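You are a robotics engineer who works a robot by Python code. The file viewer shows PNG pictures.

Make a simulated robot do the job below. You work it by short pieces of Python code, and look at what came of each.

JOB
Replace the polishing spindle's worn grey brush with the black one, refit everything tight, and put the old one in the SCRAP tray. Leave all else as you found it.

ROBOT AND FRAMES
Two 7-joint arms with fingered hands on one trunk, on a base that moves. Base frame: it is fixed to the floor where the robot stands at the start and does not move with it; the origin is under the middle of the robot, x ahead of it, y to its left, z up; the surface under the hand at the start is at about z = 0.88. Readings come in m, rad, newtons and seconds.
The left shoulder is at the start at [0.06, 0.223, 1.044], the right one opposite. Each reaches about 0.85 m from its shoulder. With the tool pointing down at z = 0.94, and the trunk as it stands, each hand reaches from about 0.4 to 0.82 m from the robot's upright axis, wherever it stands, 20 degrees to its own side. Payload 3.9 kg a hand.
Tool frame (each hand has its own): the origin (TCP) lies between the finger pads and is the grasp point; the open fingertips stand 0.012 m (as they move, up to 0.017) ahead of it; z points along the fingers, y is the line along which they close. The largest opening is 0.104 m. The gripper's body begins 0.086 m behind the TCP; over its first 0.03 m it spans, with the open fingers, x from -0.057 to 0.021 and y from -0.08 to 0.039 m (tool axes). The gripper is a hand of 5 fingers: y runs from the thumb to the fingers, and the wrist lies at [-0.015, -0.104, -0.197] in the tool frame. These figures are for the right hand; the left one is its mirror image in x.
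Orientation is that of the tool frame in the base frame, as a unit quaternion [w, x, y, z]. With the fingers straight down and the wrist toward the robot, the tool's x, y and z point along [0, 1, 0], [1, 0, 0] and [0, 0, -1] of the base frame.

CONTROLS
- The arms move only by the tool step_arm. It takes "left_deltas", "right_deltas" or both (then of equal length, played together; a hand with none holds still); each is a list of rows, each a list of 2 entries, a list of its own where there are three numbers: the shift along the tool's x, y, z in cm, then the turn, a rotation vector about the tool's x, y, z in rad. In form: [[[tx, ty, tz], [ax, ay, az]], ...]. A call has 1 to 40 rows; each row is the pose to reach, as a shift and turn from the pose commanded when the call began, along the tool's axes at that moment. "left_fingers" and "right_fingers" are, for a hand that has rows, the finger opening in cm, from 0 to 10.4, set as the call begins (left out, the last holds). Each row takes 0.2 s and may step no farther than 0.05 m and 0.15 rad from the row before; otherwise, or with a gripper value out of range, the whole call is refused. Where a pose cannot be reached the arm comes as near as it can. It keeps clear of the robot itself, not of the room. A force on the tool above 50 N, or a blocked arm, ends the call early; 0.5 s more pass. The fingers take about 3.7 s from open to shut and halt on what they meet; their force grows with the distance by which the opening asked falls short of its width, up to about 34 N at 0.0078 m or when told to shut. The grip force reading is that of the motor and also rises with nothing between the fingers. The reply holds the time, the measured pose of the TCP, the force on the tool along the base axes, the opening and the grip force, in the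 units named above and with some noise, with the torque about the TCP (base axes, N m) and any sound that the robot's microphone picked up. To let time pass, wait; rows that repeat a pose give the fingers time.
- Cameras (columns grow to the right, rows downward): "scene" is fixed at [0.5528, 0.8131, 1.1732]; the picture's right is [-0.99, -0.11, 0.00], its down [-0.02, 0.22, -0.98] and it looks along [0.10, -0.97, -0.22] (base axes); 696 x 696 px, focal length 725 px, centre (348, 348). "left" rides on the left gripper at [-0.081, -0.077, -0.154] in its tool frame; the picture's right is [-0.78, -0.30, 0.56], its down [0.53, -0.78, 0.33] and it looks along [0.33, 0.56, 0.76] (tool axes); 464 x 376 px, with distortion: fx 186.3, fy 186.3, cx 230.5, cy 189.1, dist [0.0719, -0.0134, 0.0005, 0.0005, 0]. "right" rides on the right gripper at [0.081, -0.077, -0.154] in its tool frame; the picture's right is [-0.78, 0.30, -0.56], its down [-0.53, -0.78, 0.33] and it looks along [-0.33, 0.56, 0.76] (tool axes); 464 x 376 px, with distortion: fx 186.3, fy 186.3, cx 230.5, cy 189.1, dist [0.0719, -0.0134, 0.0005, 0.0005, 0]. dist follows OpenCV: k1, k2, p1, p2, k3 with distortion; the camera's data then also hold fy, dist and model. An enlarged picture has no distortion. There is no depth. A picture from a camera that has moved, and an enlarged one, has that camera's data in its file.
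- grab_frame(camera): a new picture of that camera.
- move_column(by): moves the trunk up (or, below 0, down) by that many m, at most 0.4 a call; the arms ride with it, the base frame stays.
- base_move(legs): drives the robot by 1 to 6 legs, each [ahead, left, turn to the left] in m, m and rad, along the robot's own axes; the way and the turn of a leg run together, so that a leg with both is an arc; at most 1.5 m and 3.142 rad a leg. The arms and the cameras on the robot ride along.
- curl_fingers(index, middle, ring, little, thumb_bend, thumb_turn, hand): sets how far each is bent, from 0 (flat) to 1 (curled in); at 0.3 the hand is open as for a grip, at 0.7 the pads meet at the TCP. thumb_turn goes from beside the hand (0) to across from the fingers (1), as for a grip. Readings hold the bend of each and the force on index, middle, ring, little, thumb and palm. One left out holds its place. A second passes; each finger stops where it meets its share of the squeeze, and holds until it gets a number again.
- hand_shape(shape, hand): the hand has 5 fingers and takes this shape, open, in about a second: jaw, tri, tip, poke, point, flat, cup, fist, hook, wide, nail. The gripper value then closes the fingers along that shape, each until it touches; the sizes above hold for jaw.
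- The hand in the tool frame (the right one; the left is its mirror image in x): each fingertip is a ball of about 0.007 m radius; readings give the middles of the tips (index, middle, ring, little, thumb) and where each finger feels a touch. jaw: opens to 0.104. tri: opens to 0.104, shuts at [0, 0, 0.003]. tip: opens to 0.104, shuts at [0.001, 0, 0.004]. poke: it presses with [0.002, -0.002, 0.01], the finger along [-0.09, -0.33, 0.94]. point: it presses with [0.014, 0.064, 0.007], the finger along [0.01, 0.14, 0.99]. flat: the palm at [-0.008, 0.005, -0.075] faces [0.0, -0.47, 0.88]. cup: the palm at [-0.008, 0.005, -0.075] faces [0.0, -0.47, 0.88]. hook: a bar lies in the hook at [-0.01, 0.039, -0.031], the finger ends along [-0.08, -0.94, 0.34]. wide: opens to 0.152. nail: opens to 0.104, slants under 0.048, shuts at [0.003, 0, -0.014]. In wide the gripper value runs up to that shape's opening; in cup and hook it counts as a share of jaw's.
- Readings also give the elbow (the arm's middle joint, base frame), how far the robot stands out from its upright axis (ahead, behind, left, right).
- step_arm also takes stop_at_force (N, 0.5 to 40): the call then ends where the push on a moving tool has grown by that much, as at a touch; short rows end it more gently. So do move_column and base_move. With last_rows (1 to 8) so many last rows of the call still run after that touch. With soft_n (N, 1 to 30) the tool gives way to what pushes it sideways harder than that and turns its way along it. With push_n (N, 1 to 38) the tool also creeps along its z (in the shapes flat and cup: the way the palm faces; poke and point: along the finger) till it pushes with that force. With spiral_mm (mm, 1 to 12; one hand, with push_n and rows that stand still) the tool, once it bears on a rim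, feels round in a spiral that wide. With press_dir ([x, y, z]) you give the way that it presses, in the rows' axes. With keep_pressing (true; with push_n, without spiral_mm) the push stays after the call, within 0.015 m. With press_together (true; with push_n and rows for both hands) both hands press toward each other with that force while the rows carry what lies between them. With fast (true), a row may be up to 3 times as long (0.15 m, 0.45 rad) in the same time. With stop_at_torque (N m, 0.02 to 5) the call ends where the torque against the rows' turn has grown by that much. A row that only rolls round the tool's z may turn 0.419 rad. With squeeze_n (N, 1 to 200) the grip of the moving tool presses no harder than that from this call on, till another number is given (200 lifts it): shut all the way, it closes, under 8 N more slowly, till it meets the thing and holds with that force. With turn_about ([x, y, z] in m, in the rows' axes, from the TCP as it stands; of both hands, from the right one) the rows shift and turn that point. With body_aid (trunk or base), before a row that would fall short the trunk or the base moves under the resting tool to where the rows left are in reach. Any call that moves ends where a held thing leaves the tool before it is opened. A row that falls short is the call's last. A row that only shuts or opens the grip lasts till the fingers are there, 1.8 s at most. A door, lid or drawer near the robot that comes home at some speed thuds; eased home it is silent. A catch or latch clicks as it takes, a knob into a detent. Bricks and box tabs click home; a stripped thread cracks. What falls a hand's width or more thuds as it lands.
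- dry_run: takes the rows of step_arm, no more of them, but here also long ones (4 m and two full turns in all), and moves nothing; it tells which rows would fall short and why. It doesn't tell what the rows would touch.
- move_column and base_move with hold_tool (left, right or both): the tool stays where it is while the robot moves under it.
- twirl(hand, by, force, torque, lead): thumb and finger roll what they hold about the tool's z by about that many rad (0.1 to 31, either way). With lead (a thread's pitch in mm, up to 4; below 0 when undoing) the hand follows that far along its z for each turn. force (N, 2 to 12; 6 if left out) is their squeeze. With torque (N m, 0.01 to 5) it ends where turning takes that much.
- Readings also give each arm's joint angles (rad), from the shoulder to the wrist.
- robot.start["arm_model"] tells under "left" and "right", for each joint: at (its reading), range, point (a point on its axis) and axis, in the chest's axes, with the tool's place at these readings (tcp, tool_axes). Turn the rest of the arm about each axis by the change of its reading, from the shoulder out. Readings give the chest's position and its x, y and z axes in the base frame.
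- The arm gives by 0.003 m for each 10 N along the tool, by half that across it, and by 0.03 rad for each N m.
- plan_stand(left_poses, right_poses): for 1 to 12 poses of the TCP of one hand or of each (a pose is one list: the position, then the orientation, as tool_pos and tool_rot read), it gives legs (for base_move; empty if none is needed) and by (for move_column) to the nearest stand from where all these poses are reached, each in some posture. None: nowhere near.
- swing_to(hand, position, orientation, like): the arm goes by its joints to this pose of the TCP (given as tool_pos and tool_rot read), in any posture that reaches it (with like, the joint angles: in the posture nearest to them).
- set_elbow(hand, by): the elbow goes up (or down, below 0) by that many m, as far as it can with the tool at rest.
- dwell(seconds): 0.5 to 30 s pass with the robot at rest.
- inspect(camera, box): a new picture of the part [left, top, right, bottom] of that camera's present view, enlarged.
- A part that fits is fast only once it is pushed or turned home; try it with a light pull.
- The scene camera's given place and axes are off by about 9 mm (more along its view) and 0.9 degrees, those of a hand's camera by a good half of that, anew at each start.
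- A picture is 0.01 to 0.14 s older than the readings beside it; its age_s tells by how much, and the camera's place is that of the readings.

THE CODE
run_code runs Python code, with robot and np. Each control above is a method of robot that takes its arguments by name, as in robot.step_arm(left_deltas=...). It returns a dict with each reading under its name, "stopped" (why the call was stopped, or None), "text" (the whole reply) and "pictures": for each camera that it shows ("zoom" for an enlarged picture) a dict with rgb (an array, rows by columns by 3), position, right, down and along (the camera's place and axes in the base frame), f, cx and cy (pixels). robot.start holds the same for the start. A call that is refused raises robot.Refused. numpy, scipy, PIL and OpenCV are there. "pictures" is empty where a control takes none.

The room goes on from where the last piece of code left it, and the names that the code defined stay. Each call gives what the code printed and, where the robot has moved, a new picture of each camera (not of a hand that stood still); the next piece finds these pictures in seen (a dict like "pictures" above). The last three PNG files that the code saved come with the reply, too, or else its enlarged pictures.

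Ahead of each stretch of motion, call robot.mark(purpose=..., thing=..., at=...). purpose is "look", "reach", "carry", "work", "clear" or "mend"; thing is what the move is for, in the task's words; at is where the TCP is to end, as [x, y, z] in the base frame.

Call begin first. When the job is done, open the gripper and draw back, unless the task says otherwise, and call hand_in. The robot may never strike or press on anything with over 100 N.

Request:
begin()

```text
The code runs in /workdir/runs/start0.
t: 0.0
left_tool_pos: [0.4654, 0.2172, 1.0495]
left_tool_rot: [-0.001, 0.707, 0.707, -0.001]
left_contact_force: [0.1, -0.1, 0.0]
left_moment: [0.0, -0.03, 0.0]
left_opening: 0.1038
left_grasp_force: 0.0
left_shape: jaw
left_bend: [0.3, 0.3, 0.3, 0.3, 0.3, 0.97]
left_finger forces: [0.0, 0.0, 0.1, 0.1, 0.1, 0.0]
left_fingertips: [[-0.0062, 0.0584, 0.0029], [0.0115, 0.0586, 0.0038], [0.0287, 0.0601, -0.0005], [0.0422, 0.0568, -0.0191], [0.0, -0.0583, 0.0012]]
left_joint angles: [1.698, 0.808, -0.744, 2.049, 1.258, -2.012, 0.976]
left_elbow: [0.2949, 0.447, 1.0447]
right_tool_pos: [0.5202, -0.214, 1.0475]
right_tool_rot: [-0.001, 0.707, 0.707, -0.001]
right_contact_force: [0.7, -0.7, 0.4]
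right_moment: [0.03, 0.02, -0.03]
right_opening: 0.1037
right_grasp_force: 0.2
right_shape: jaw
right_bend: [0.3, 0.3, 0.3, 0.3, 0.3, 0.97]
right_finger forces: [0.0, 0.0, 0.1, 0.0, 0.0, 0.1]
right_fingertips: [[0.0062, 0.0578, 0.0027], [-0.0113, 0.0587, 0.0039], [-0.028, 0.059, -0.0002], [-0.0433, 0.0575, -0.019], [0.0002, -0.0593, 0.0015]]
right_joint angles: [1.74, 0.763, -0.862, 1.866, -1.963, 1.894, -2.269]
right_elbow: [0.3103, -0.4385, 1.0548]
trunk travel left (down, up): [-0.169, 0.223]
robot x, y, heading: [-0.0008, 0.0014, 0.005]
stands out: [0.597, 0.426, 0.529, 0.518]
chest position: [0.0244, -0.0003, 1.0497]
chest axes: [[0.984, 0.0, -0.178], [0.0, 1.0, 0.0], [0.178, 0.0, 0.984]]
at 0 s; pictures: scene, right, left
```

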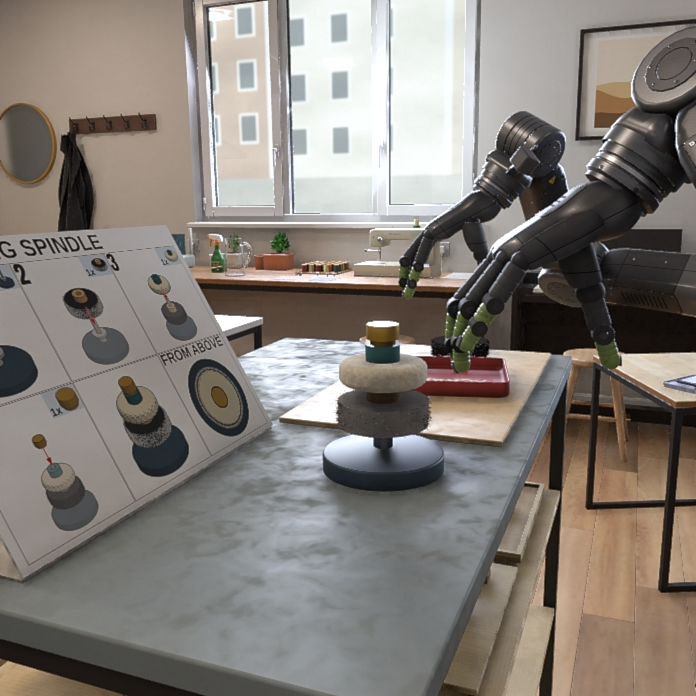

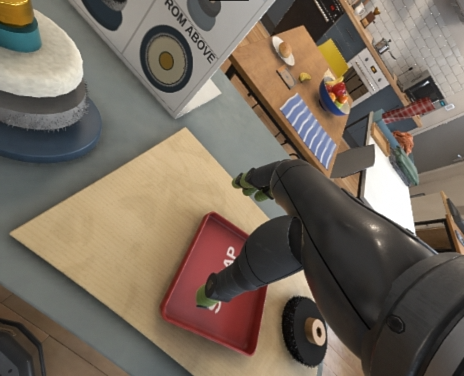

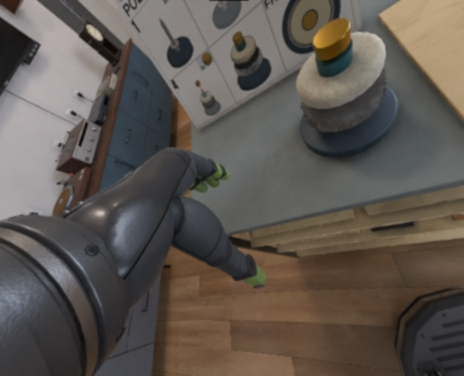

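```python
from PIL import Image
import json
def save(p,name,scale=1):
    im=Image.fromarray(p['rgb'])
    if scale!=1: im=im.resize((int(im.width*scale),int(im.height*scale)),Image.LANCZOS)
    im.save(name)
print(robot.start.keys())
for k,v in robot.start['pictures'].items():
    print(k,{a:b for a,b in v.items() if a!='rgb'})
print(robot.start['arm_model'])
Z={}
for n,cam,box in [('a','scene',[0,210,290,590]),('b','scene',[300,300,520,500]),('c','scene',[320,310,450,440])]:
    r=robot.inspect(camera=cam,box=box)
    p=r['pictures']['zoom'];Z[n]=p
    print(p['rgb'].shape,{a:b for a,b in p.items() if a!='rgb'})
    save(p,n+'.png')
```

```text
dict_keys(['stopped', 'text', 't', 'left_tool_pos', 'left_tool_rot', 'left_contact_force', 'left_moment', 'left_opening', 'left_grasp_force', 'left_shape', 'left_bend', 'left_finger forces', 'left_fingertips', 'left_joint angles', 'left_elbow', 'right_tool_pos', 'right_tool_rot', 'right_contact_force', 'right_moment', 'right_opening', 'right_grasp_force', 'right_shape', 'right_bend', 'right_finger forces', 'right_fingertips', 'right_joint angles', 'right_elbow', 'trunk travel left (down, up)', 'robot x, y, heading', 'stands out', 'chest position', 'chest axes', 'pictures', 'arm_model'])
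scene {'position': array([0.5528, 0.8131, 1.1732]), 'right': array([-0.9942, -0.1076,  0.    ]), 'down': array([-0.0234,  0.2164, -0.976 ]), 'along': array([ 0.105 , -0.9704, -0.2176]), 'f': 724.7, 'cx': 348.0, 'cy': 348.0, 'age_s': 0.018}
right {'position': array([ 0.4452, -0.1338,  1.2015]), 'right': array([ 0.297 , -0.7764,  0.5559]), 'down': array([-0.7769, -0.535 , -0.3322]), 'along': array([ 0.5553, -0.3332, -0.762 ]), 'f': 186.3, 'cx': 230.5, 'cy': 189.1, 'fy': 186.3, 'dist': array([ 0.0719, -0.0134,  0.0005,  0.0005,  0.    ]), 'model': 'radial', 'age_s': 0.029}
left {'position': array([0.3889, 0.1368, 1.2035]), 'right': array([-0.2975, -0.777 , -0.5547]), 'down': array([-0.7775,  0.5344, -0.3316]), 'along': array([ 0.5541,  0.3326, -0.7631]), 'f': 186.3, 'cx': 230.5, 'cy': 189.1, 'fy': 186.3, 'dist': array([ 0.0719, -0.0134,  0.0005,  0.0005,  0.    ]), 'model': 'radial', 'age_s': 0.048}
{'left': {'at': [1.69873, 0.80739, -0.74421, 2.04989, 1.25873, -2.01202, 0.97529], 'range': [[-1.15192, 2.96706], [-0.40143, 2.56563], [-2.56563, 2.56563], [0.03491, 2.51327], [-2.86234, 2.86234], [-2.00713, 2.00713], [-3.00197, 3.00197]], 'point': [[0.0377, 0.1535, 0.0003], [0.0377, 0.223, 0.0004], [0.1051, 0.294, 0.0092], [0.2701, 0.4503, 0.0456], [0.2888, 0.3864, 0.1186], [0.295, 0.2324, 0.2548], [0.3354, 0.2324, 0.2175]], 'axis': [[0.0, -1.0, 0.0], [-0.1297, 0.0, 0.9916], [-0.6855, -0.7225, -0.0897], [0.6148, -0.5085, -0.6028], [-0.0301, 0.7487, -0.6623], [-0.5613, -0.5609, -0.6086], [-0.7351, -0.0001, 0.678]], 'slides': [False, False, False, False, False, False, False], 'tcp': [0.433, 0.2175, 0.0794], 'tool_axes': [[-0.0001, 1.0, 0.0001], [0.9838, 0.0001, 0.179], [0.179, 0.0001, -0.9838]]}, 'right': {'at': [1.73974, 0.76288, -0.86219, 1.86646, -1.96419, 1.89281, -2.26945],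 'range': [[-1.15192, 2.96706], [-0.40143, 2.56563], [-2.56563, 2.56563], [0.03491, 2.51327], [-2.86234, 2.86234], [-2.00713, 2.00713], [-3.00197, 3.00197]], 'point': [[0.0377, -0.1536, 0.0003], [0.0377, -0.2231, 0.0003], [0.1077, -0.291, 0.0124], [0.2792, -0.4385, 0.0552], [0.3127, -0.3782, 0.126], [0.3499, -0.2289, 0.2624], [0.3904, -0.2289, 0.2251]], 'axis': [[0.0, -1.0, 0.0], [0.1702, 0.0, -0.9854], [0.7123, -0.691, 0.123], [-0.5724, -0.4705, 0.6716], [0.1811, 0.7263, 0.6631], [-0.5193, 0.6432, -0.5627], [0.735, 0.0001, -0.6781]], 'slides': [False, False, False, False, False, False, False], 'tcp': [0.488, -0.2139, 0.087], 'tool_axes': [[-0.0001, 1.0, 0.0], [0.9839, 0.0001, 0.1789], [0.1789, 0.0, -0.9839]]}}
(696, 696, 3) {'position': array([0.5528, 0.8131, 1.1732]), 'right': array([-0.9942, -0.1076,  0.    ]), 'down': array([-0.0234,  0.2164, -0.976 ]), 'along': array([ 0.105 , -0.9704, -0.2176]), 'f': 1327.3, 'cx': 637.4, 'cy': 252.8, 'age_s': 0.018}
(696, 696, 3) {'position': array([0.5528, 0.8131, 1.1732]), 'right': array([-0.9942, -0.1076,  0.    ]), 'down': array([-0.0234,  0.2164, -0.976 ]), 'along': array([ 0.105 , -0.9704, -0.2176]), 'f': 2292.7, 'cx': 151.9, 'cy': 183.5, 'age_s': 0.018}
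(696, 696, 3) {'position': array([0.5528, 0.8131, 1.1732]), 'right': array([-0.9942, -0.1076,  0.    ]), 'down': array([-0.0234,  0.2164, -0.976 ]), 'along': array([ 0.105 , -0.9704, -0.2176]), 'f': 3879.9, 'cx': 149.9, 'cy': 203.4, 'age_s': 0.018}
at 0 s; pictures: a.png, b.png, c.png
```

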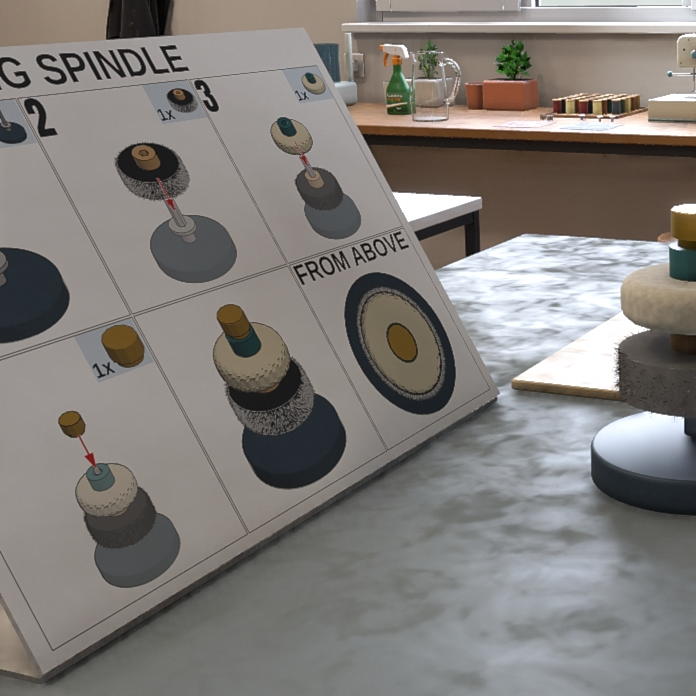

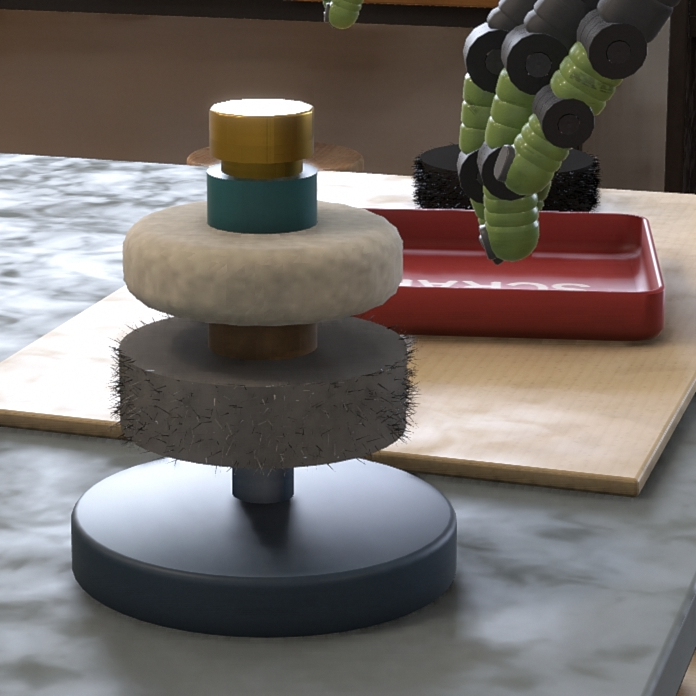

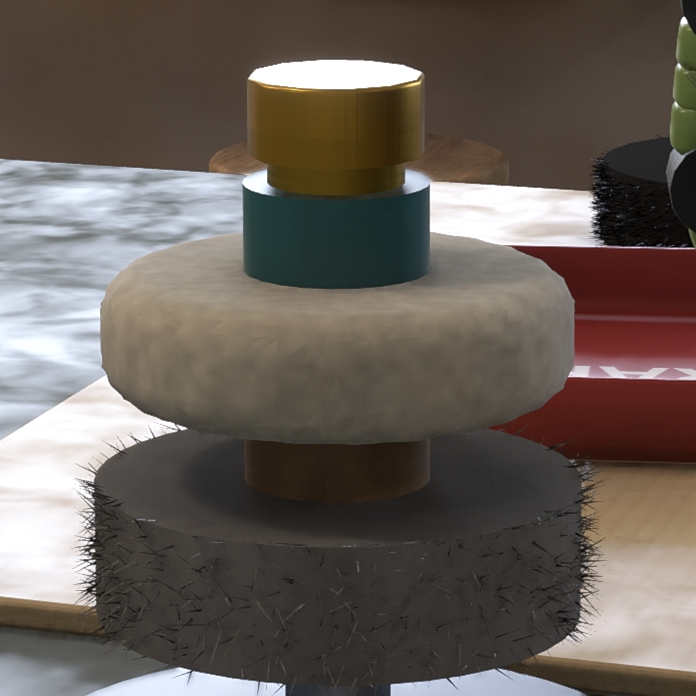

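```python
for n,cam,box in [('d','left',[120,0,300,140]),('e','left',[270,0,430,160]),('f','right',[150,196,350,376])]:
    r=robot.inspect(camera=cam,box=box)
    p=r['pictures']['zoom'];Z[n]=p
    print(p['rgb'].shape,{a:b for a,b in p.items() if a!='rgb'})
    save(p,n+'.png',1.8)
```

```text
(380, 464, 3) {'position': array([0.3889, 0.1368, 1.2035]), 'right': array([-0.2975, -0.777 , -0.5547]), 'down': array([-0.7775,  0.5344, -0.3316]), 'along': array([ 0.5541,  0.3326, -0.7631]), 'f': 490.3, 'cx': 283.6, 'cy': 472.1, 'age_s': 0.048}
(380, 464, 3) {'position': array([0.3889, 0.1368, 1.2035]), 'right': array([-0.2975, -0.777 , -0.5547]), 'down': array([-0.7775,  0.5344, -0.3316]), 'along': array([ 0.5541,  0.3326, -0.7631]), 'f': 467.1, 'cx': -50.4, 'cy': 449.1, 'age_s': 0.048}
(380, 464, 3) {'position': array([ 0.4452, -0.1338,  1.2015]), 'right': array([ 0.297 , -0.7764,  0.5559]), 'down': array([-0.7769, -0.535 , -0.3322]), 'along': array([ 0.5553, -0.3332, -0.762 ]), 'f': 415.8, 'cx': 190.7, 'cy': -15.0, 'age_s': 0.029}
at 0 s; pictures: d.png, e.png, f.png
```

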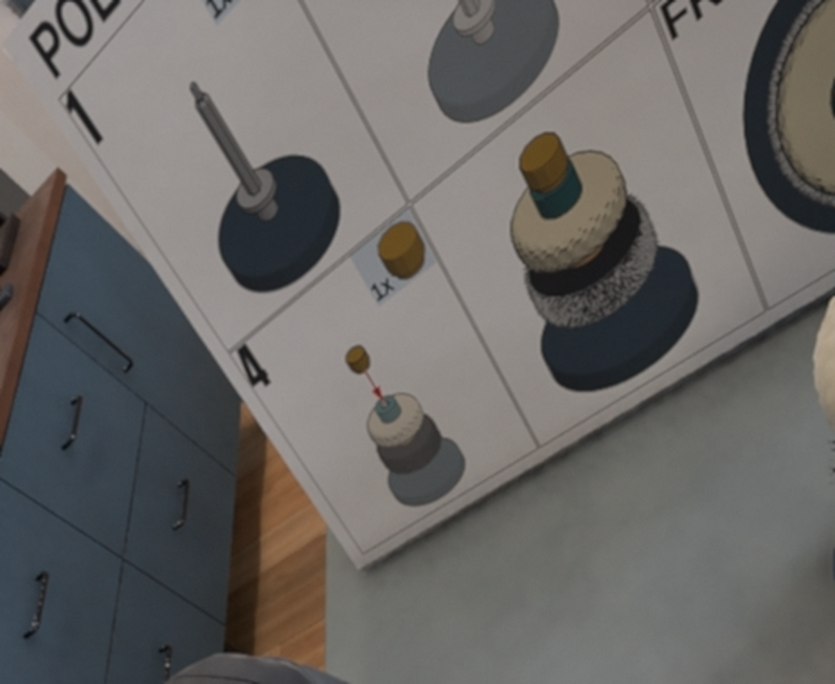

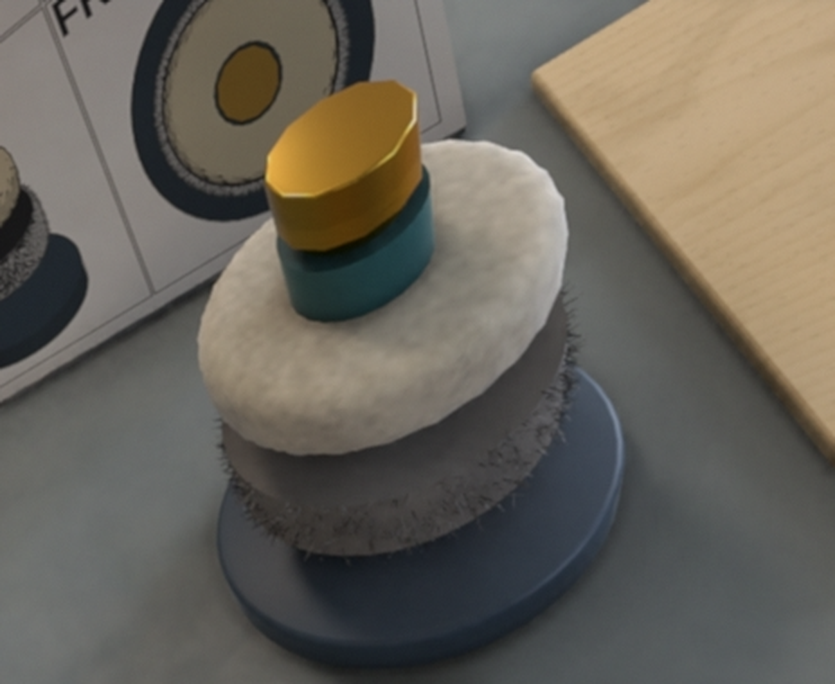

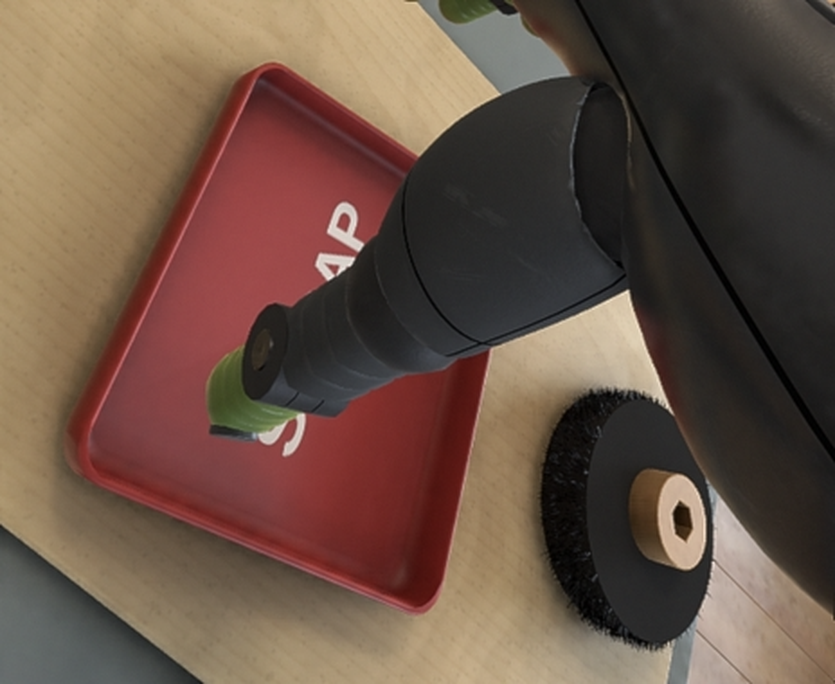

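```python
for n,cam,box in [('g','left',[140,5,215,80]),('h','right',[275,290,345,372]),('i','scene',[40,260,160,380])]:
    r=robot.inspect(camera=cam,box=box)
    p=r['pictures']['zoom'];Z[n]=p
    print(p['rgb'].shape,{a:b for a,b in p.items() if a!='rgb'})
    save(p,n+'.png',2 if cam!='scene' else 1.4)
```

```text
(380, 464, 3) {'position': array([0.3889, 0.1368, 1.2035]), 'right': array([-0.2975, -0.777 , -0.5547]), 'down': array([-0.7775,  0.5344, -0.3316]), 'along': array([ 0.5541,  0.3326, -0.7631]), 'f': 1019.5, 'cx': 512.1, 'cy': 958.0, 'age_s': 0.048}
(380, 464, 3) {'position': array([ 0.4452, -0.1338,  1.2015]), 'right': array([ 0.297 , -0.7764,  0.5559]), 'down': array([-0.7769, -0.535 , -0.3322]), 'along': array([ 0.5553, -0.3332, -0.762 ]), 'f': 929.0, 'cx': -147.2, 'cy': -483.4, 'age_s': 0.029}
(696, 696, 3) {'position': array([0.5528, 0.8131, 1.1732]), 'right': array([-0.9942, -0.1076,  0.    ]), 'down': array([-0.0234,  0.2164, -0.976 ]), 'along': array([ 0.105 , -0.9704, -0.2176]), 'f': 4203.2, 'cx': 1786.4, 'cy': 510.4, 'age_s': 0.018}
at 0 s; pictures: g.png, h.png, i.png
```

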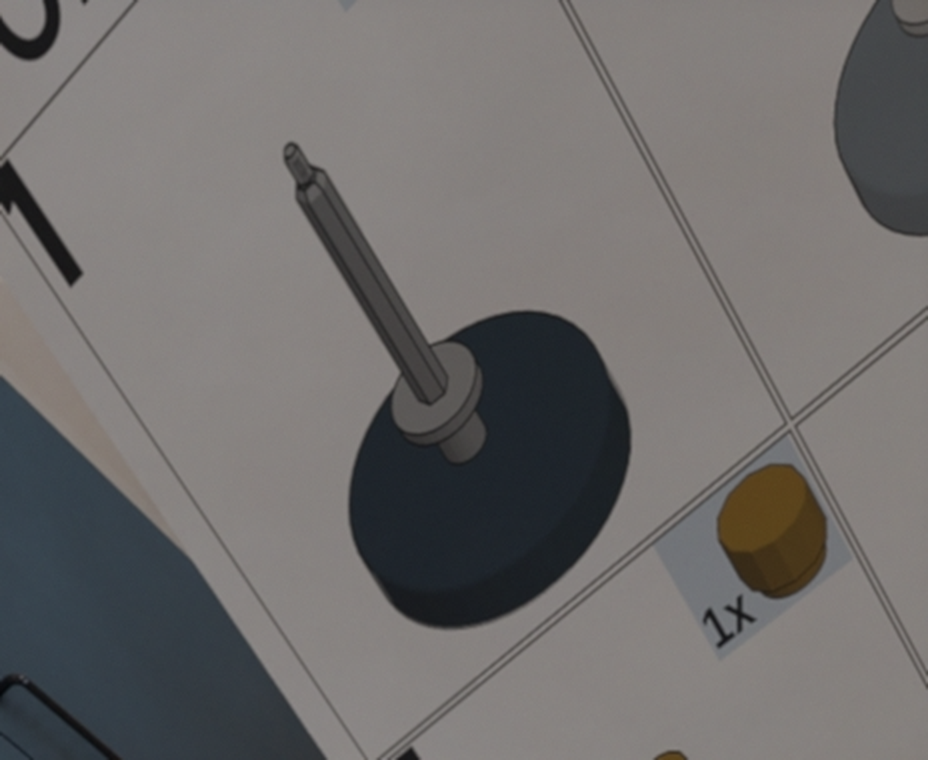

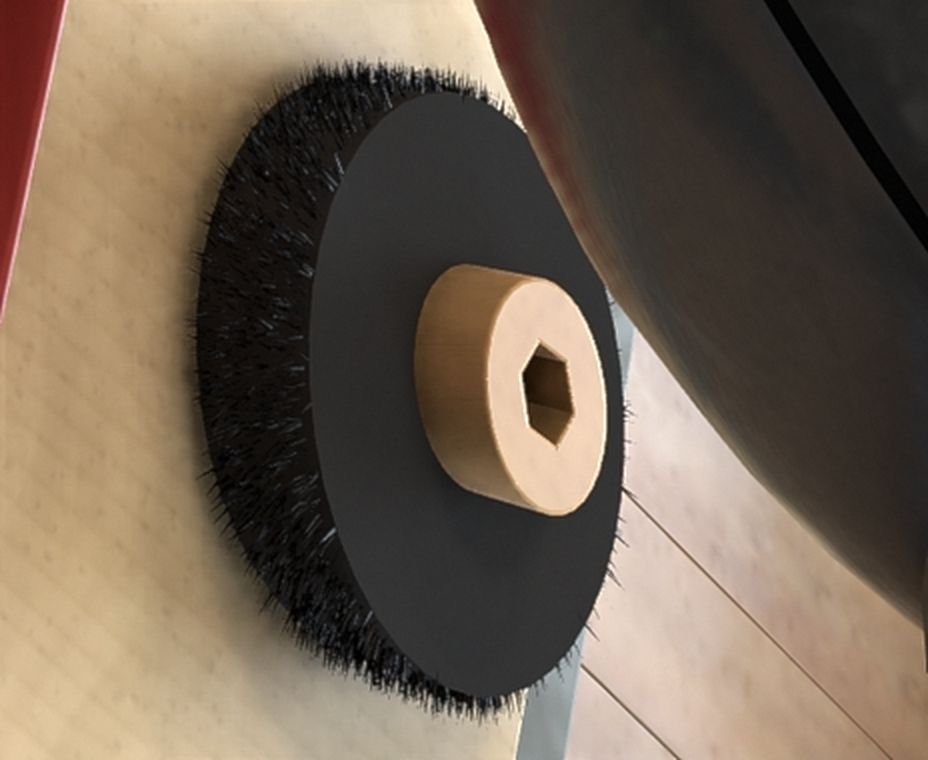

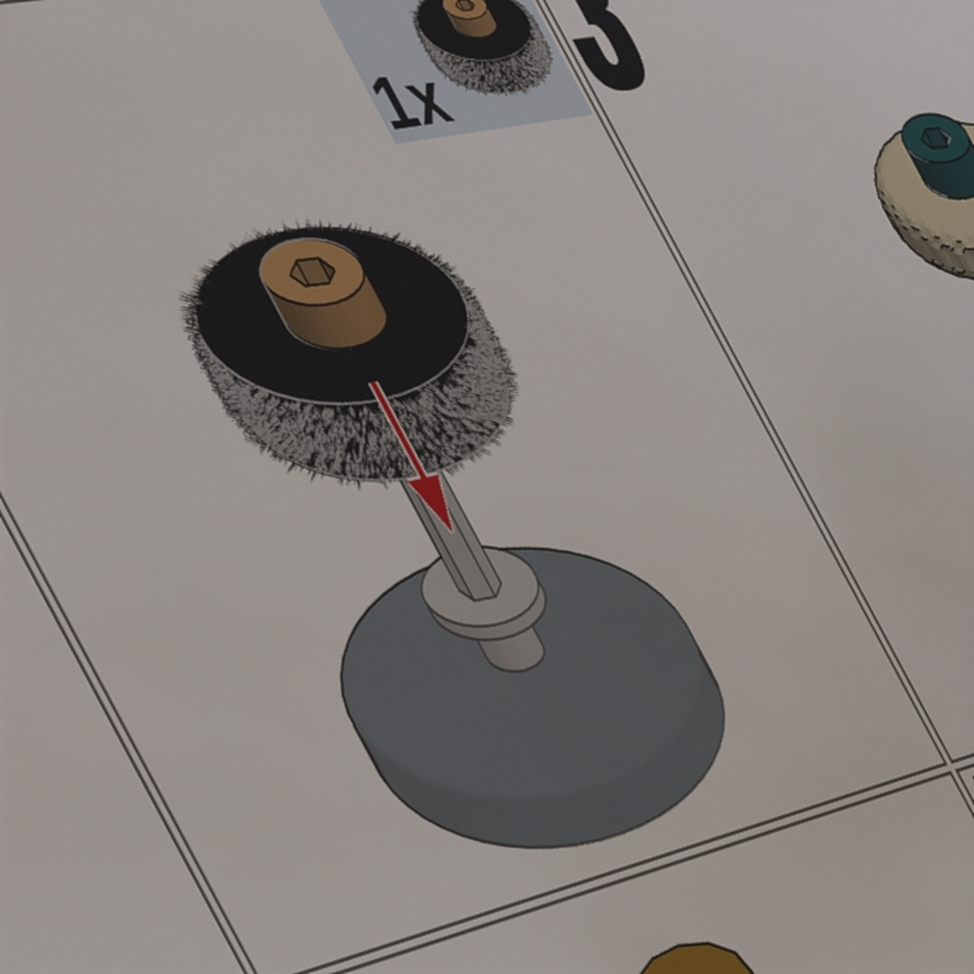

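```python
import cv2
from scipy.spatial.transform import Rotation as Rot
from scipy.optimize import least_squares
def ray(p,u,v):
    if 'dist' in p and p.get('dist') is not None:
        K=np.array([[p['f'],0,p['cx']],[0,p.get('fy',p['f']),p['cy']],[0,0,1]])
        x,y=cv2.undistortPoints(np.array([[[u,v]]],float),K,np.array(p['dist']))[0,0]
    else:
        x,y=(u-p['cx'])/p['f'],(v-p['cy'])/p['f']
    d=x*np.array(p['right'])+y*np.array(p['down'])+np.array(p['along'])
    return np.array(p['position']),d/np.linalg.norm(d)
def proj(p,X):
    X=np.atleast_2d(X)-np.array(p['position'])
    z=X@p['along'];x=X@p['right']/z;y=X@p['down']/z
    if 'dist' in p and p.get('dist') is not None:
        k1,k2,p1,p2,k3=p['dist'];r2=x*x+y*y;s=1+k1*r2+k2*r2*r2
        x,y=x*s+2*p1*x*y+p2*(r2+2*x*x),y*s+p1*(r2+2*y*y)+2*p2*x*y
    return np.stack([p['f']*x+p['cx'],p['f']*y+p['cy']],-1)
def onz(p,u,v,z):
    o,d=ray(p,u,v);return o+d*(z-o[2])/d[2]
def tri(*rs):
    A=np.zeros((3,3));b=np.zeros(3)
    for o,d in rs:
        M=np.eye(3)-np.outer(d,d);A+=M;b+=M@o
    X=np.linalg.solve(A,b)
    return X,[float(np.linalg.norm(np.cross(X-o,d))) for o,d in rs]
np.set_printoptions(precision=4,suppress=True)
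print('cap top',tri(ray(Z['c'],336,74),ray(Z['e'],342/1.8,138/1.8)))
S=robot.start['pictures']
print('board corner far-left',tri(ray(Z['a'],513,380),ray(Z['e'],534/1.8,74/1.8),ray(S['right'],186,127)))
print('board corner near-left',tri(ray(Z['b'],638,482),ray(S['right'],10,234)))
for n,cam,box in [('j','right',[0,0,140,170]),('k','scene',[400,310,580,450]),('l','scene',[420,320,500,380])]:
    r=robot.inspect(camera=cam,box=box)
    p=r['pictures']['zoom'];Z[n]=p
    print(p['rgb'].shape,{a:b for a,b in p.items() if a!='rgb'})
    save(p,n+'.png',2 if cam!='scene' else 1.4)
```

```text
cap top (array([0.6025, 0.0326, 1.0315]), [0.006324699171531411, 0.0063246991715313755])
board corner far-left (array([ 0.7542, -0.1225,  0.8721]), [0.010696567841197536, 0.008921384855280972, 0.0018013263114091563])
board corner near-left (array([ 0.4568, -0.0405,  0.8683]), [0.00025962069566701245, 0.0002596206956670727])
(380, 464, 3) {'position': array([ 0.4452, -0.1338,  1.2015]), 'right': array([ 0.297 , -0.7764,  0.5559]), 'down': array([-0.7769, -0.535 , -0.3322]), 'along': array([ 0.5553, -0.3332, -0.762 ]), 'f': 442.2, 'cx': 519.6, 'cy': 422.7, 'age_s': 0.029}
(696, 696, 3) {'position': array([0.5528, 0.8131, 1.1732]), 'right': array([-0.9942, -0.1076,  0.    ]), 'down': array([-0.0234,  0.2164, -0.976 ]), 'along': array([ 0.105 , -0.9704, -0.2176]), 'f': 2802.1, 'cx': -201.1, 'cy': 224.3, 'age_s': 0.018}
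(696, 696, 3) {'position': array([0.5528, 0.8131, 1.1732]), 'right': array([-0.9942, -0.1076,  0.    ]), 'down': array([-0.0234,  0.2164, -0.976 ]), 'along': array([ 0.105 , -0.9704, -0.2176]), 'f': 6304.8, 'cx': -626.4, 'cy': 330.6, 'age_s': 0.018}
at 0 s; pictures: j.png, k.png, l.png
```

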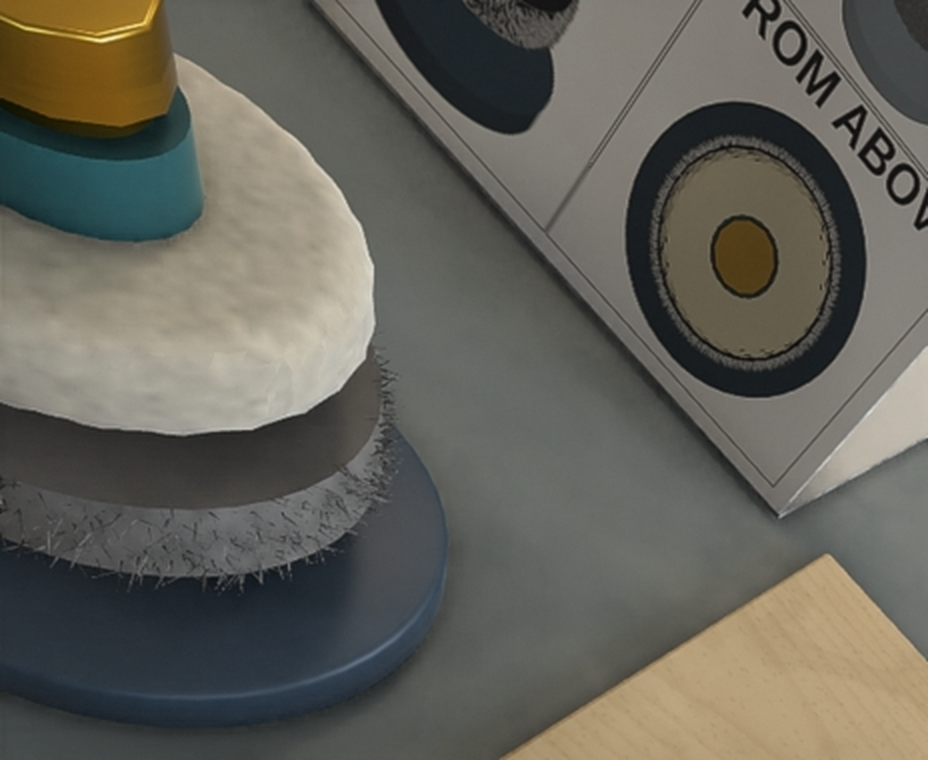

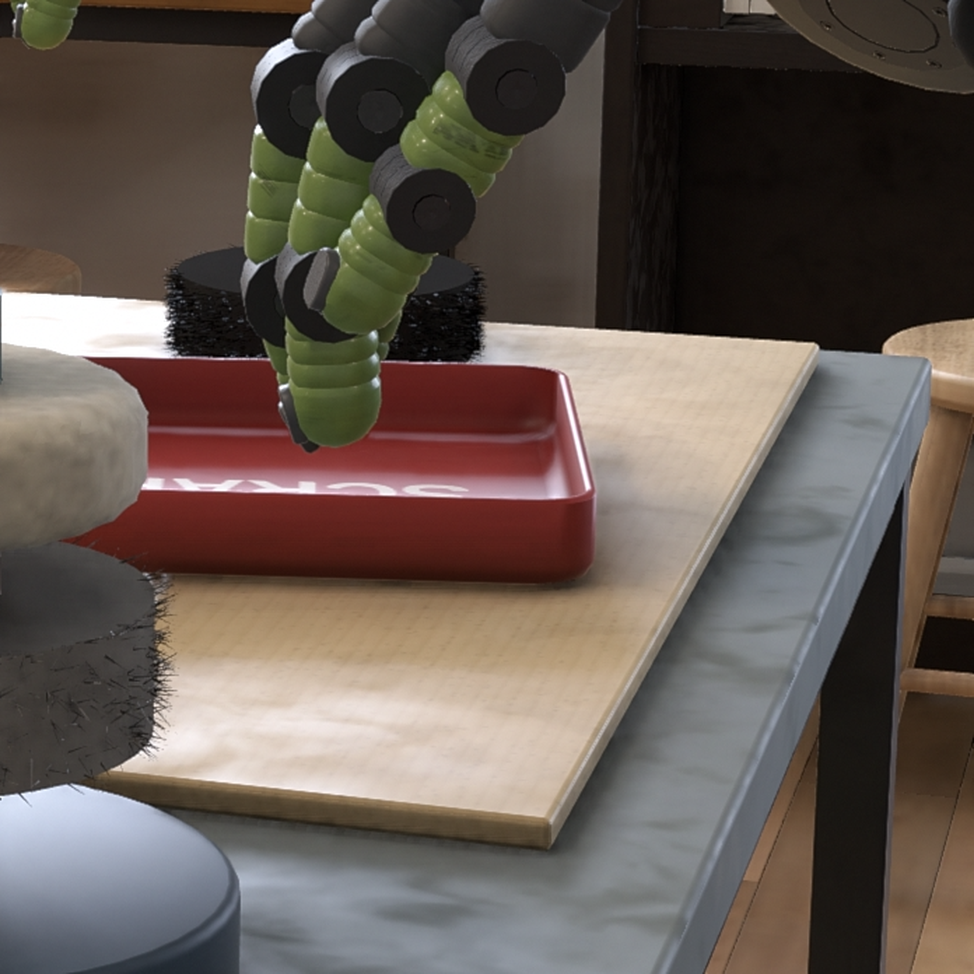

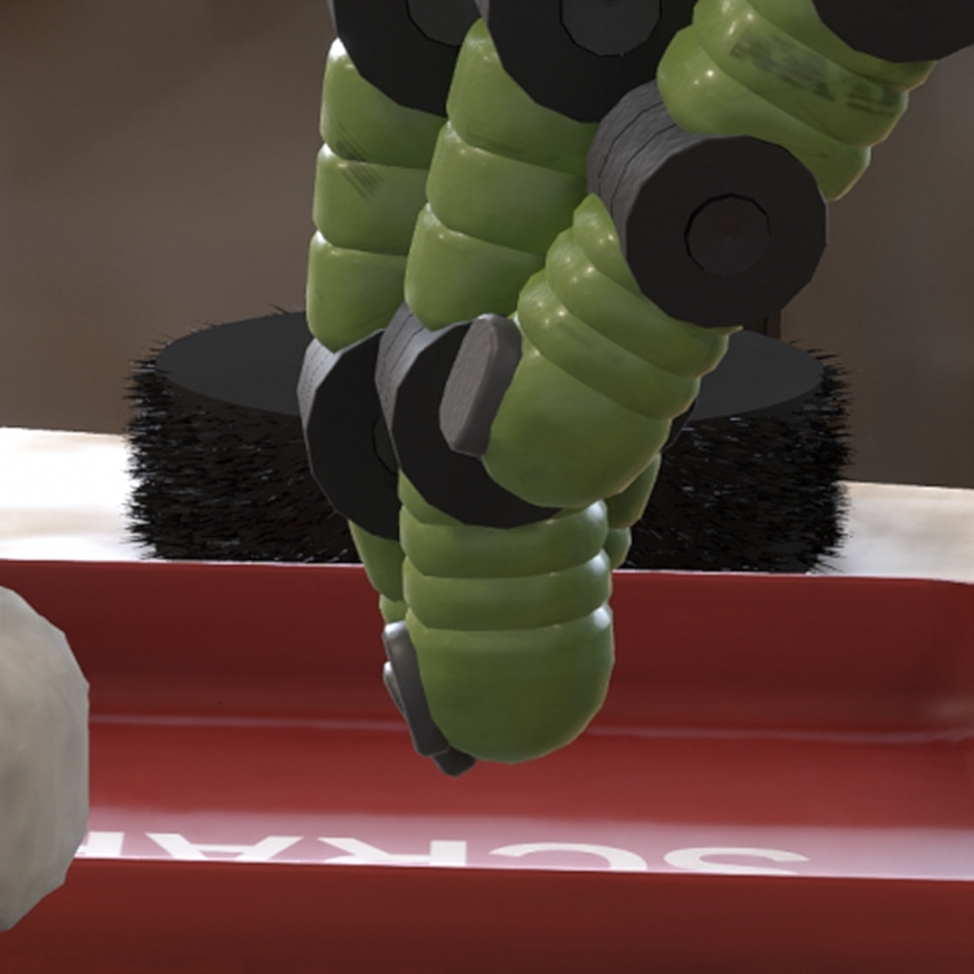

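```python
for n,cam,box in [('m','left',[180,45,235,125]),('n','scene',[10,380,130,540]),('o','left',[300,10,370,85])]:
    r=robot.inspect(camera=cam,box=box)
    p=r['pictures']['zoom'];Z[n]=p
    save(p,n+'.png',2 if cam!='scene' else 1.4)
```

```text
at 0 s; pictures: m.png, n.png, o.png
```

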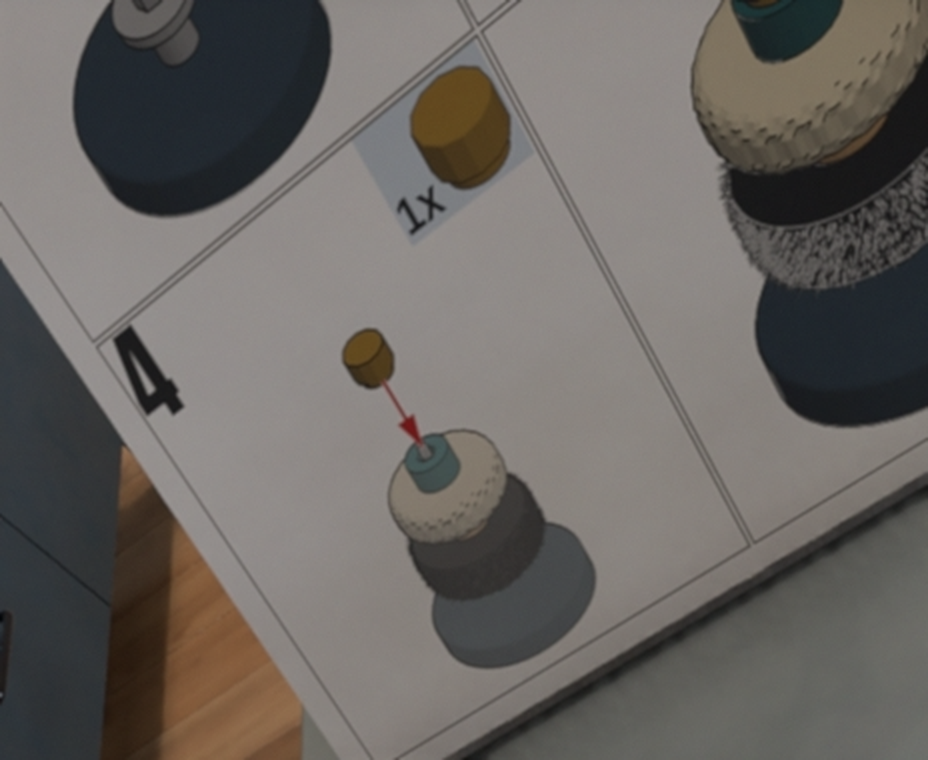

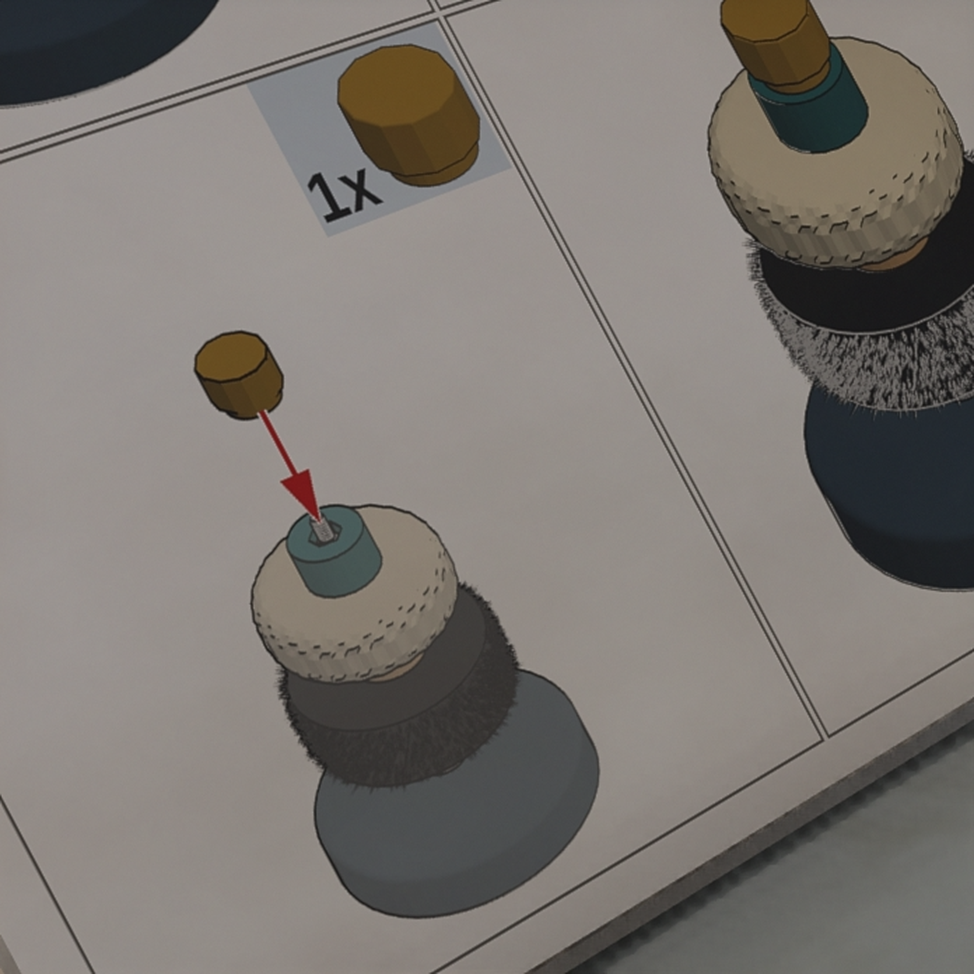

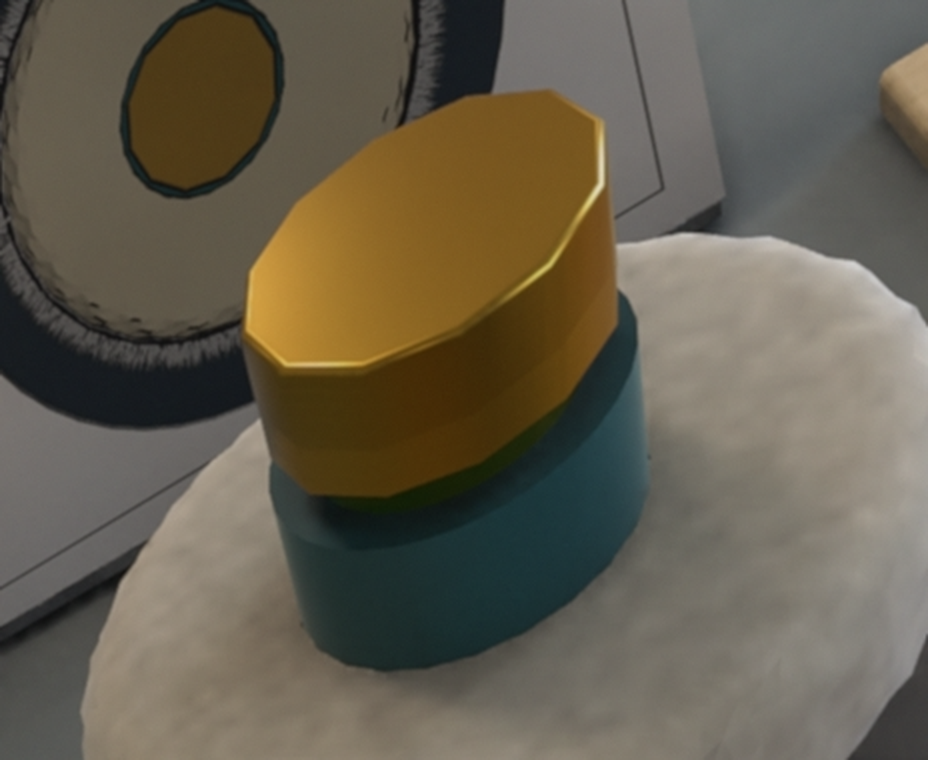

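```python
CAM={'a':'scene','b':'scene','c':'scene','d':'left','e':'left','f':'right','g':'left','h':'right','i':'scene','j':'right','k':'scene','l':'scene','m':'left','n':'scene','o':'left'}
Z['R0']=S['right'];CAM['R0']='right';Z['L0']=S['left'];CAM['L0']='left';Z['S0']=S['scene'];CAM['S0']='scene'
def corr(p,e):
    Rm=np.array([p['right'],p['down'],p['along']]).T
    U,_,Vt=np.linalg.svd(Rm);Rm=U@Vt
    R2=Rm@Rot.from_rotvec(e[3:]).as_matrix()
    q=dict(p);q['position']=np.array(p['position'])+Rm@e[:3]
    q['right'],q['down'],q['along']=R2.T
    return q
def sc(pts,s): return (np.array(pts,float)+0.5)/s-0.5
# circle obs: (pic, circle name, pts)
CO=[('c','captop',[(247,78),(425,76),(336,90),(336,60),(290,87),(385,87)]),
('c','tealtop',[(243,183),(430,183),(336,199)]),
('c','tealbot',[(336,288),(244,268),(430,268)]),
('c','greytop',[(93,480),(581,482),(336,546),(200,534),(480,533)]),
('c','greybot',[(336,684),(200,670),(480,668)]),
('b','basebot',[(263,636),(150,620),(380,619),(72,562),(456,562)]),
('o','captop',sc([(248,272),(296,203),(374,141),(467,97),(549,90),(602,121),(606,187),(555,265),(463,331),(362,370),(281,370),(243,333)],2)),
('o','tealtop',sc([(270,490),(300,535),(360,548),(450,528),(550,465),(620,385),(636,330)],2)),
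('o','tealbot',sc([(330,655),(400,670),(480,653),(570,600),(630,535)],2)),
('e','greybot',sc([(360,555),(430,541),(500,503),(300,549)],1.8)),
('e','basebot',sc([(370,665),(450,651),(530,607),(590,545),(290,650)],1.8)),
('j','tealbot',sc([(130,241),(50,228),(185,230)],2)),
('j','tealtop',sc([(120,160),(40,146),(175,150)],2)),
('j','greytop',sc([(180,509),(80,494),(300,490)],2)),
('j','greybot',sc([(200,578),(100,567),(300,560)],2)),
('j','basebot',sc([(200,726),(80,715),(330,706),(410,655)],2)),
]
PO=[('a','bfl',(513,380)),('e','bfl',sc((534,74),1.8)),('j','bfl',sc((828,555),2)),
('k','bnl',sc((550,823),1.4)),('R0','bnl',(10,234)),
('a','sign',(497,396)),('o','sign',sc((724,198),2)),('j','sign',sc((779,514),2)),
('o','signc',sc((203,98),2)),('j','signc',sc((744,256),2)),('a','signc',(402,342)),
('o','signk',sc((662,190),2)),('j','signk',sc((775,485),2)),
('d','signl',sc((361,567),1.8)),('a','signl',(44,673)),
]
par={'sx':0.603,'sy':0.033,'z_captop':1.03,'r_cap':0.018,'z_tealtop':1.008,'z_tealbot':0.99,'r_hub':0.019,'z_greytop':0.945,'z_greybot':0.917,'r_grey':0.05,'z_basebot':0.865,'r_base':0.068}
CIR={'captop':('sx','sy','z_captop','r_cap'),'tealtop':('sx','sy','z_tealtop','r_hub'),'tealbot':('sx','sy','z_tealbot','r_hub'),'greytop':('sx','sy','z_greytop','r_grey'),'greybot':('sx','sy','z_greybot','r_grey'),'basebot':('sx','sy','z_basebot','r_base')}
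for c in ['scene','left','right']:
    for i in range(6): par[f'{c}{i}']=0.
def E(c,P=None):
    P=P or par
    return np.array([P[f'{c}{i}'] for i in range(6)])
def C(n): return corr(Z[n],E(CAM[n]))
EXTRA=[]
def BA():
    for n in set(o[1] for o in PO):
        if n+'x' not in par:
            X,_=tri(*[ray(C(o[0]),*o[2]) for o in PO if o[1]==n])
            for a,v in zip('xyz',X): par[n+a]=v
    keys=list(par)
    def res(x,verbose=False):
        P=dict(zip(keys,x));out=[];cache={}
        def cp(n):
            if n not in cache: cache[n]=corr(Z[n],E(CAM[n],P))
            return cache[n]
        for c in ['scene','left','right']:
            s=np.array([.005,.005,.009,.009,.009,.009])*(1 if c=='scene' else .6)
            out+=list(E(c,P)/s)
        th=np.linspace(0,2*np.pi,241)
        for n,cn,pts in CO:
            cx,cy,cz,r=[P[k] for k in CIR[cn]]
            uv=proj(cp(n),np.stack([cx+r*np.cos(th),cy+r*np.sin(th),cz+0*th],1))
            rr=[]
            for q in np.array(pts,float):
                a=uv[:-1];d=uv[1:]-a;t=np.clip(((q-a)*d).sum(1)/(d*d).sum(1),0,1)
                dd=np.linalg.norm(a+d*t[:,None]-q,axis=1);i=dd.argmin()
                rr.append((d[i,0]*(q-a[i])[1]-d[i,1]*(q-a[i])[0])/np.linalg.norm(d[i]))
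            if verbose: print(n,cn,np.round(rr,1))
            out+=list(np.array(rr)/1.2)
        for n,pn,q in PO:
            rr=proj(cp(n),[P[pn+a] for a in 'xyz'])[0]-q
            if verbose: print(n,pn,np.round(rr,1))
            out+=list(rr/1.2)
        for f in EXTRA: out+=list(np.atleast_1d(f(P)))
        return np.array(out)
    s=least_squares(res,[par[k] for k in keys],x_scale=0.001,loss='soft_l1',f_scale=2)
    par.update(dict(zip(keys,s.x)));cov=np.linalg.pinv(s.jac.T@s.jac)
    return res,s,dict(zip(keys,np.sqrt(np.diag(cov))))
EXTRA.append(lambda P:(P['bflz']-P['bnlz'])/0.0005)
res,s,sd=BA();res(s.x,True)
for k in par: print(k,round(par[k],4),round(sd[k],4))
```

```text
c captop [ 0.8  0.  -0.1 -0.4 -1.1 -0.4]
c tealtop [0.4 1.1 0.6]
c tealbot [-0.7 -1.   0.2]
c greytop [ 0.  -0.8  0.6  0.3 -0.2]
c greybot [ 0.4 -0.1 -1.9]
b basebot [ 2.   0.3 -1.2  0.3  1.5]
o captop [ 0.3  0.2 -0.2  0.5 -0.5 -0.7  1.5  2.1 -0.1 -0.8 -0.5 -0.8]
o tealtop [ 0.1  0.3  0.  -0.5 -2.5 -1.4  0.1]
o tealbot [-0.1  0.1  0.6  0.1  0.9]
e greybot [1.  1.8 2.4 1.2]
e basebot [-0.3 -1.3 -3.7 -3.2  0.6]
j tealbot [-0.6  0.7 -0.5]
j tealtop [-0.1  0.1  1.1]
j greytop [-0.1 -1.7 -0.7]
j greybot [ 0.7 -0.1  0.4]
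j basebot [-0.2  1.1  0.6 -0.1]
a bfl [-0.2  0.1]
e bfl [0.3 0.3]
j bfl [ 0.1 -0.2]
k bnl [ 0.2 -0.1]
R0 bnl [ 0.2 -0.7]
a sign [ 0.6 -0.4]
o sign [-0.4  0.3]
j sign [1.2 0.4]
o signc [ 0. -0.]
j signc [-0.2  0.1]
a signc [-0.2 -0.1]
o signk [-0.2 -0.2]
j signk [-0.3  0.6]
d signl [-0.4 -0.6]
a signl [0.1 0.2]
sx 0.604 0.0035
sy 0.03 0.0026
z_captop 1.0358 0.0037
r_cap 0.0181 0.0002
z_tealtop 1.0142 0.0038
z_tealbot 0.9957 0.0039
r_hub 0.0191 0.0002
z_greytop 0.9518 0.0042
z_greybot 0.9237 0.0044
r_grey 0.0504 0.0006
z_basebot 0.8724 0.0048
r_base 0.068 0.0008
scene0 -0.0013 0.0038
scene1 0.0011 0.0037
scene2 0.0099 0.008
scene3 0.0152 0.004
scene4 -0.0043 0.0046
scene5 0.0111 0.0018
left0 -0.0009 0.0024
left1 0.0034 0.0026
left2 -0.007 0.0034
left3 -0.0085 0.003
left4 0.0103 0.003
left5 -0.0031 0.0035
right0 0.0013 0.0027
right1 -0.0014 0.0025
right2 0.0076 0.0036
right3 0.0006 0.0036
right4 0.0064 0.0047
right5 0.0043 0.0044
signkx 0.7644 0.0053
signky -0.0922 0.0033
signkz 0.8822 0.0052
signx 0.7602 0.0051
signy -0.1009 0.0034
signz 0.8746 0.0052
signcx 0.8096 0.0053
signcy -0.0352 0.0031
signcz 0.9322 0.0046
signlx 0.8736 0.0055
signly 0.3062 0.0043
signlz 0.8762 0.0047
bflx 0.7542 0.005
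bfly -0.1272 0.0035
bflz 0.8783 0.005
bnlx 0.465 0.0032
bnly -0.048 0.0029
bnlz 0.8783 0.005
at 0 s; pictures: none, as the robot has not moved
```

```python
zb=par['bflz']
hubtop=zb+0.028+0.018
hexpts=sc([(540,341),(568,361),(575,414),(556,447),(528,428),(522,375)],2)
H=np.array([onz(C('h'),*q,hubtop) for q in hexpts]);c=H.mean(0)
print(c,np.linalg.norm(H-c,axis=1),np.degrees(np.arctan2((H-c)[:,1],(H-c)[:,0]))%60)
for q in sc([(535,277),(487,370),(555,516),(607,415)],2): print(np.linalg.norm(onz(C('h'),*q,hubtop)-c))
print('tray',[onz(C('f'),*q,zb+0.022) for q in sc([(262,55),(65,470),(432,620)],1.8)])
print('tray scene',[onz(C('k'),*q,zb+0.022) for q in sc([(596,502),(563,368)],1.4)])
print('brush scene',onz(C('l'),*sc((490,368),1.4),zb+0.028),tri(ray(C('l'),*sc((490,368),1.4)),ray(C('h'),*sc((470,390),2))))
print('board near right',onz(C('k'),*sc((817,344),1.4),zb))
def RM(q): return Rot.from_quat([q[1],q[2],q[3],q[0]]).as_matrix()
def tips(r,h): return np.array(r[h+'_tool_pos'])+np.array(r[h+'_fingertips'])@RM(r[h+'_tool_rot']).T
def zoom(n,cam,box):
    p=robot.inspect(camera=cam,box=[int(b) for b in box])['pictures']['zoom'];Z[n]=p;CAM[n]=cam;return p
def overlay(n,pts=(),circles=(),s=2,rad=None,name=None):
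    p=C(n);im=cv2.resize(p['rgb'],None,fx=s,fy=s,interpolation=cv2.INTER_CUBIC).copy()
    for X in pts:
        u=(proj(p,X)[0]+.5)*s-.5
        if abs(u).max()>5000: continue
        cv2.drawMarker(im,tuple(int(round(a)) for a in u),(255,0,0),cv2.MARKER_CROSS,10,1)
    th=np.linspace(0,2*np.pi,73)
    for cx,cy,cz,r in circles:
        u=(proj(p,np.stack([cx+r*np.cos(th),cy+r*np.sin(th),cz+0*th],1))+.5)*s-.5
        for a in u:
            if abs(a).max()<5000: cv2.circle(im,tuple(int(round(b)) for b in a),1,(255,0,255),-1)
    if rad:
        for X in pts:
            d=X-p['position'];d/=np.linalg.norm(d);a=np.cross(d,[0,0,1]);a/=np.linalg.norm(a);b=np.cross(d,a)
            u=(proj(p,X+rad*(np.outer(np.cos(th),a)+np.outer(np.sin(th),b)))+.5)*s-.5
            if abs(u).max()<5000: cv2.polylines(im,[u.round().astype(np.int32)],True,(255,0,0),1)
    Image.fromarray(im).save((name or n)+'.png')
T=np.vstack([tips(robot.start,'left'),tips(robot.start,'right')])
zoom('p','scene',[385,220,635,400]);overlay('p',T,s=1.6,rad=.007)
zoom('q','left',[170,140,290,300]);overlay('q',T[:5],rad=.007)
zoom('r','right',[170,160,290,320]);overlay('r',T[5:],rad=.007)
```

```text
[ 0.4944 -0.5288  0.9243] [0.0087 0.0091 0.0086 0.0085 0.0091 0.0083] [21.0708 19.8029 21.4777 19.8142 19.7627 22.1886]
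0.019228540243007852
0.018853379400014712
0.019099890751647742
0.018734330698173183
tray [array([ 0.6038, -0.2444,  0.9003]), array([ 0.4343, -0.2368,  0.9003]), array([ 0.4267, -0.4052,  0.9003])]
tray scene [array([ 0.434 , -0.2523,  0.9003]), array([ 0.4262, -0.4217,  0.9003])]
brush scene [ 0.4949 -0.5446  0.9063] (array([ 0.4937, -0.5267,  0.9092]), [0.0021550238529243282, 0.002155023852924237])
board near right [ 0.3244 -0.5656  0.8783]
at 0 s; pictures: p.png, q.png, r.png
```

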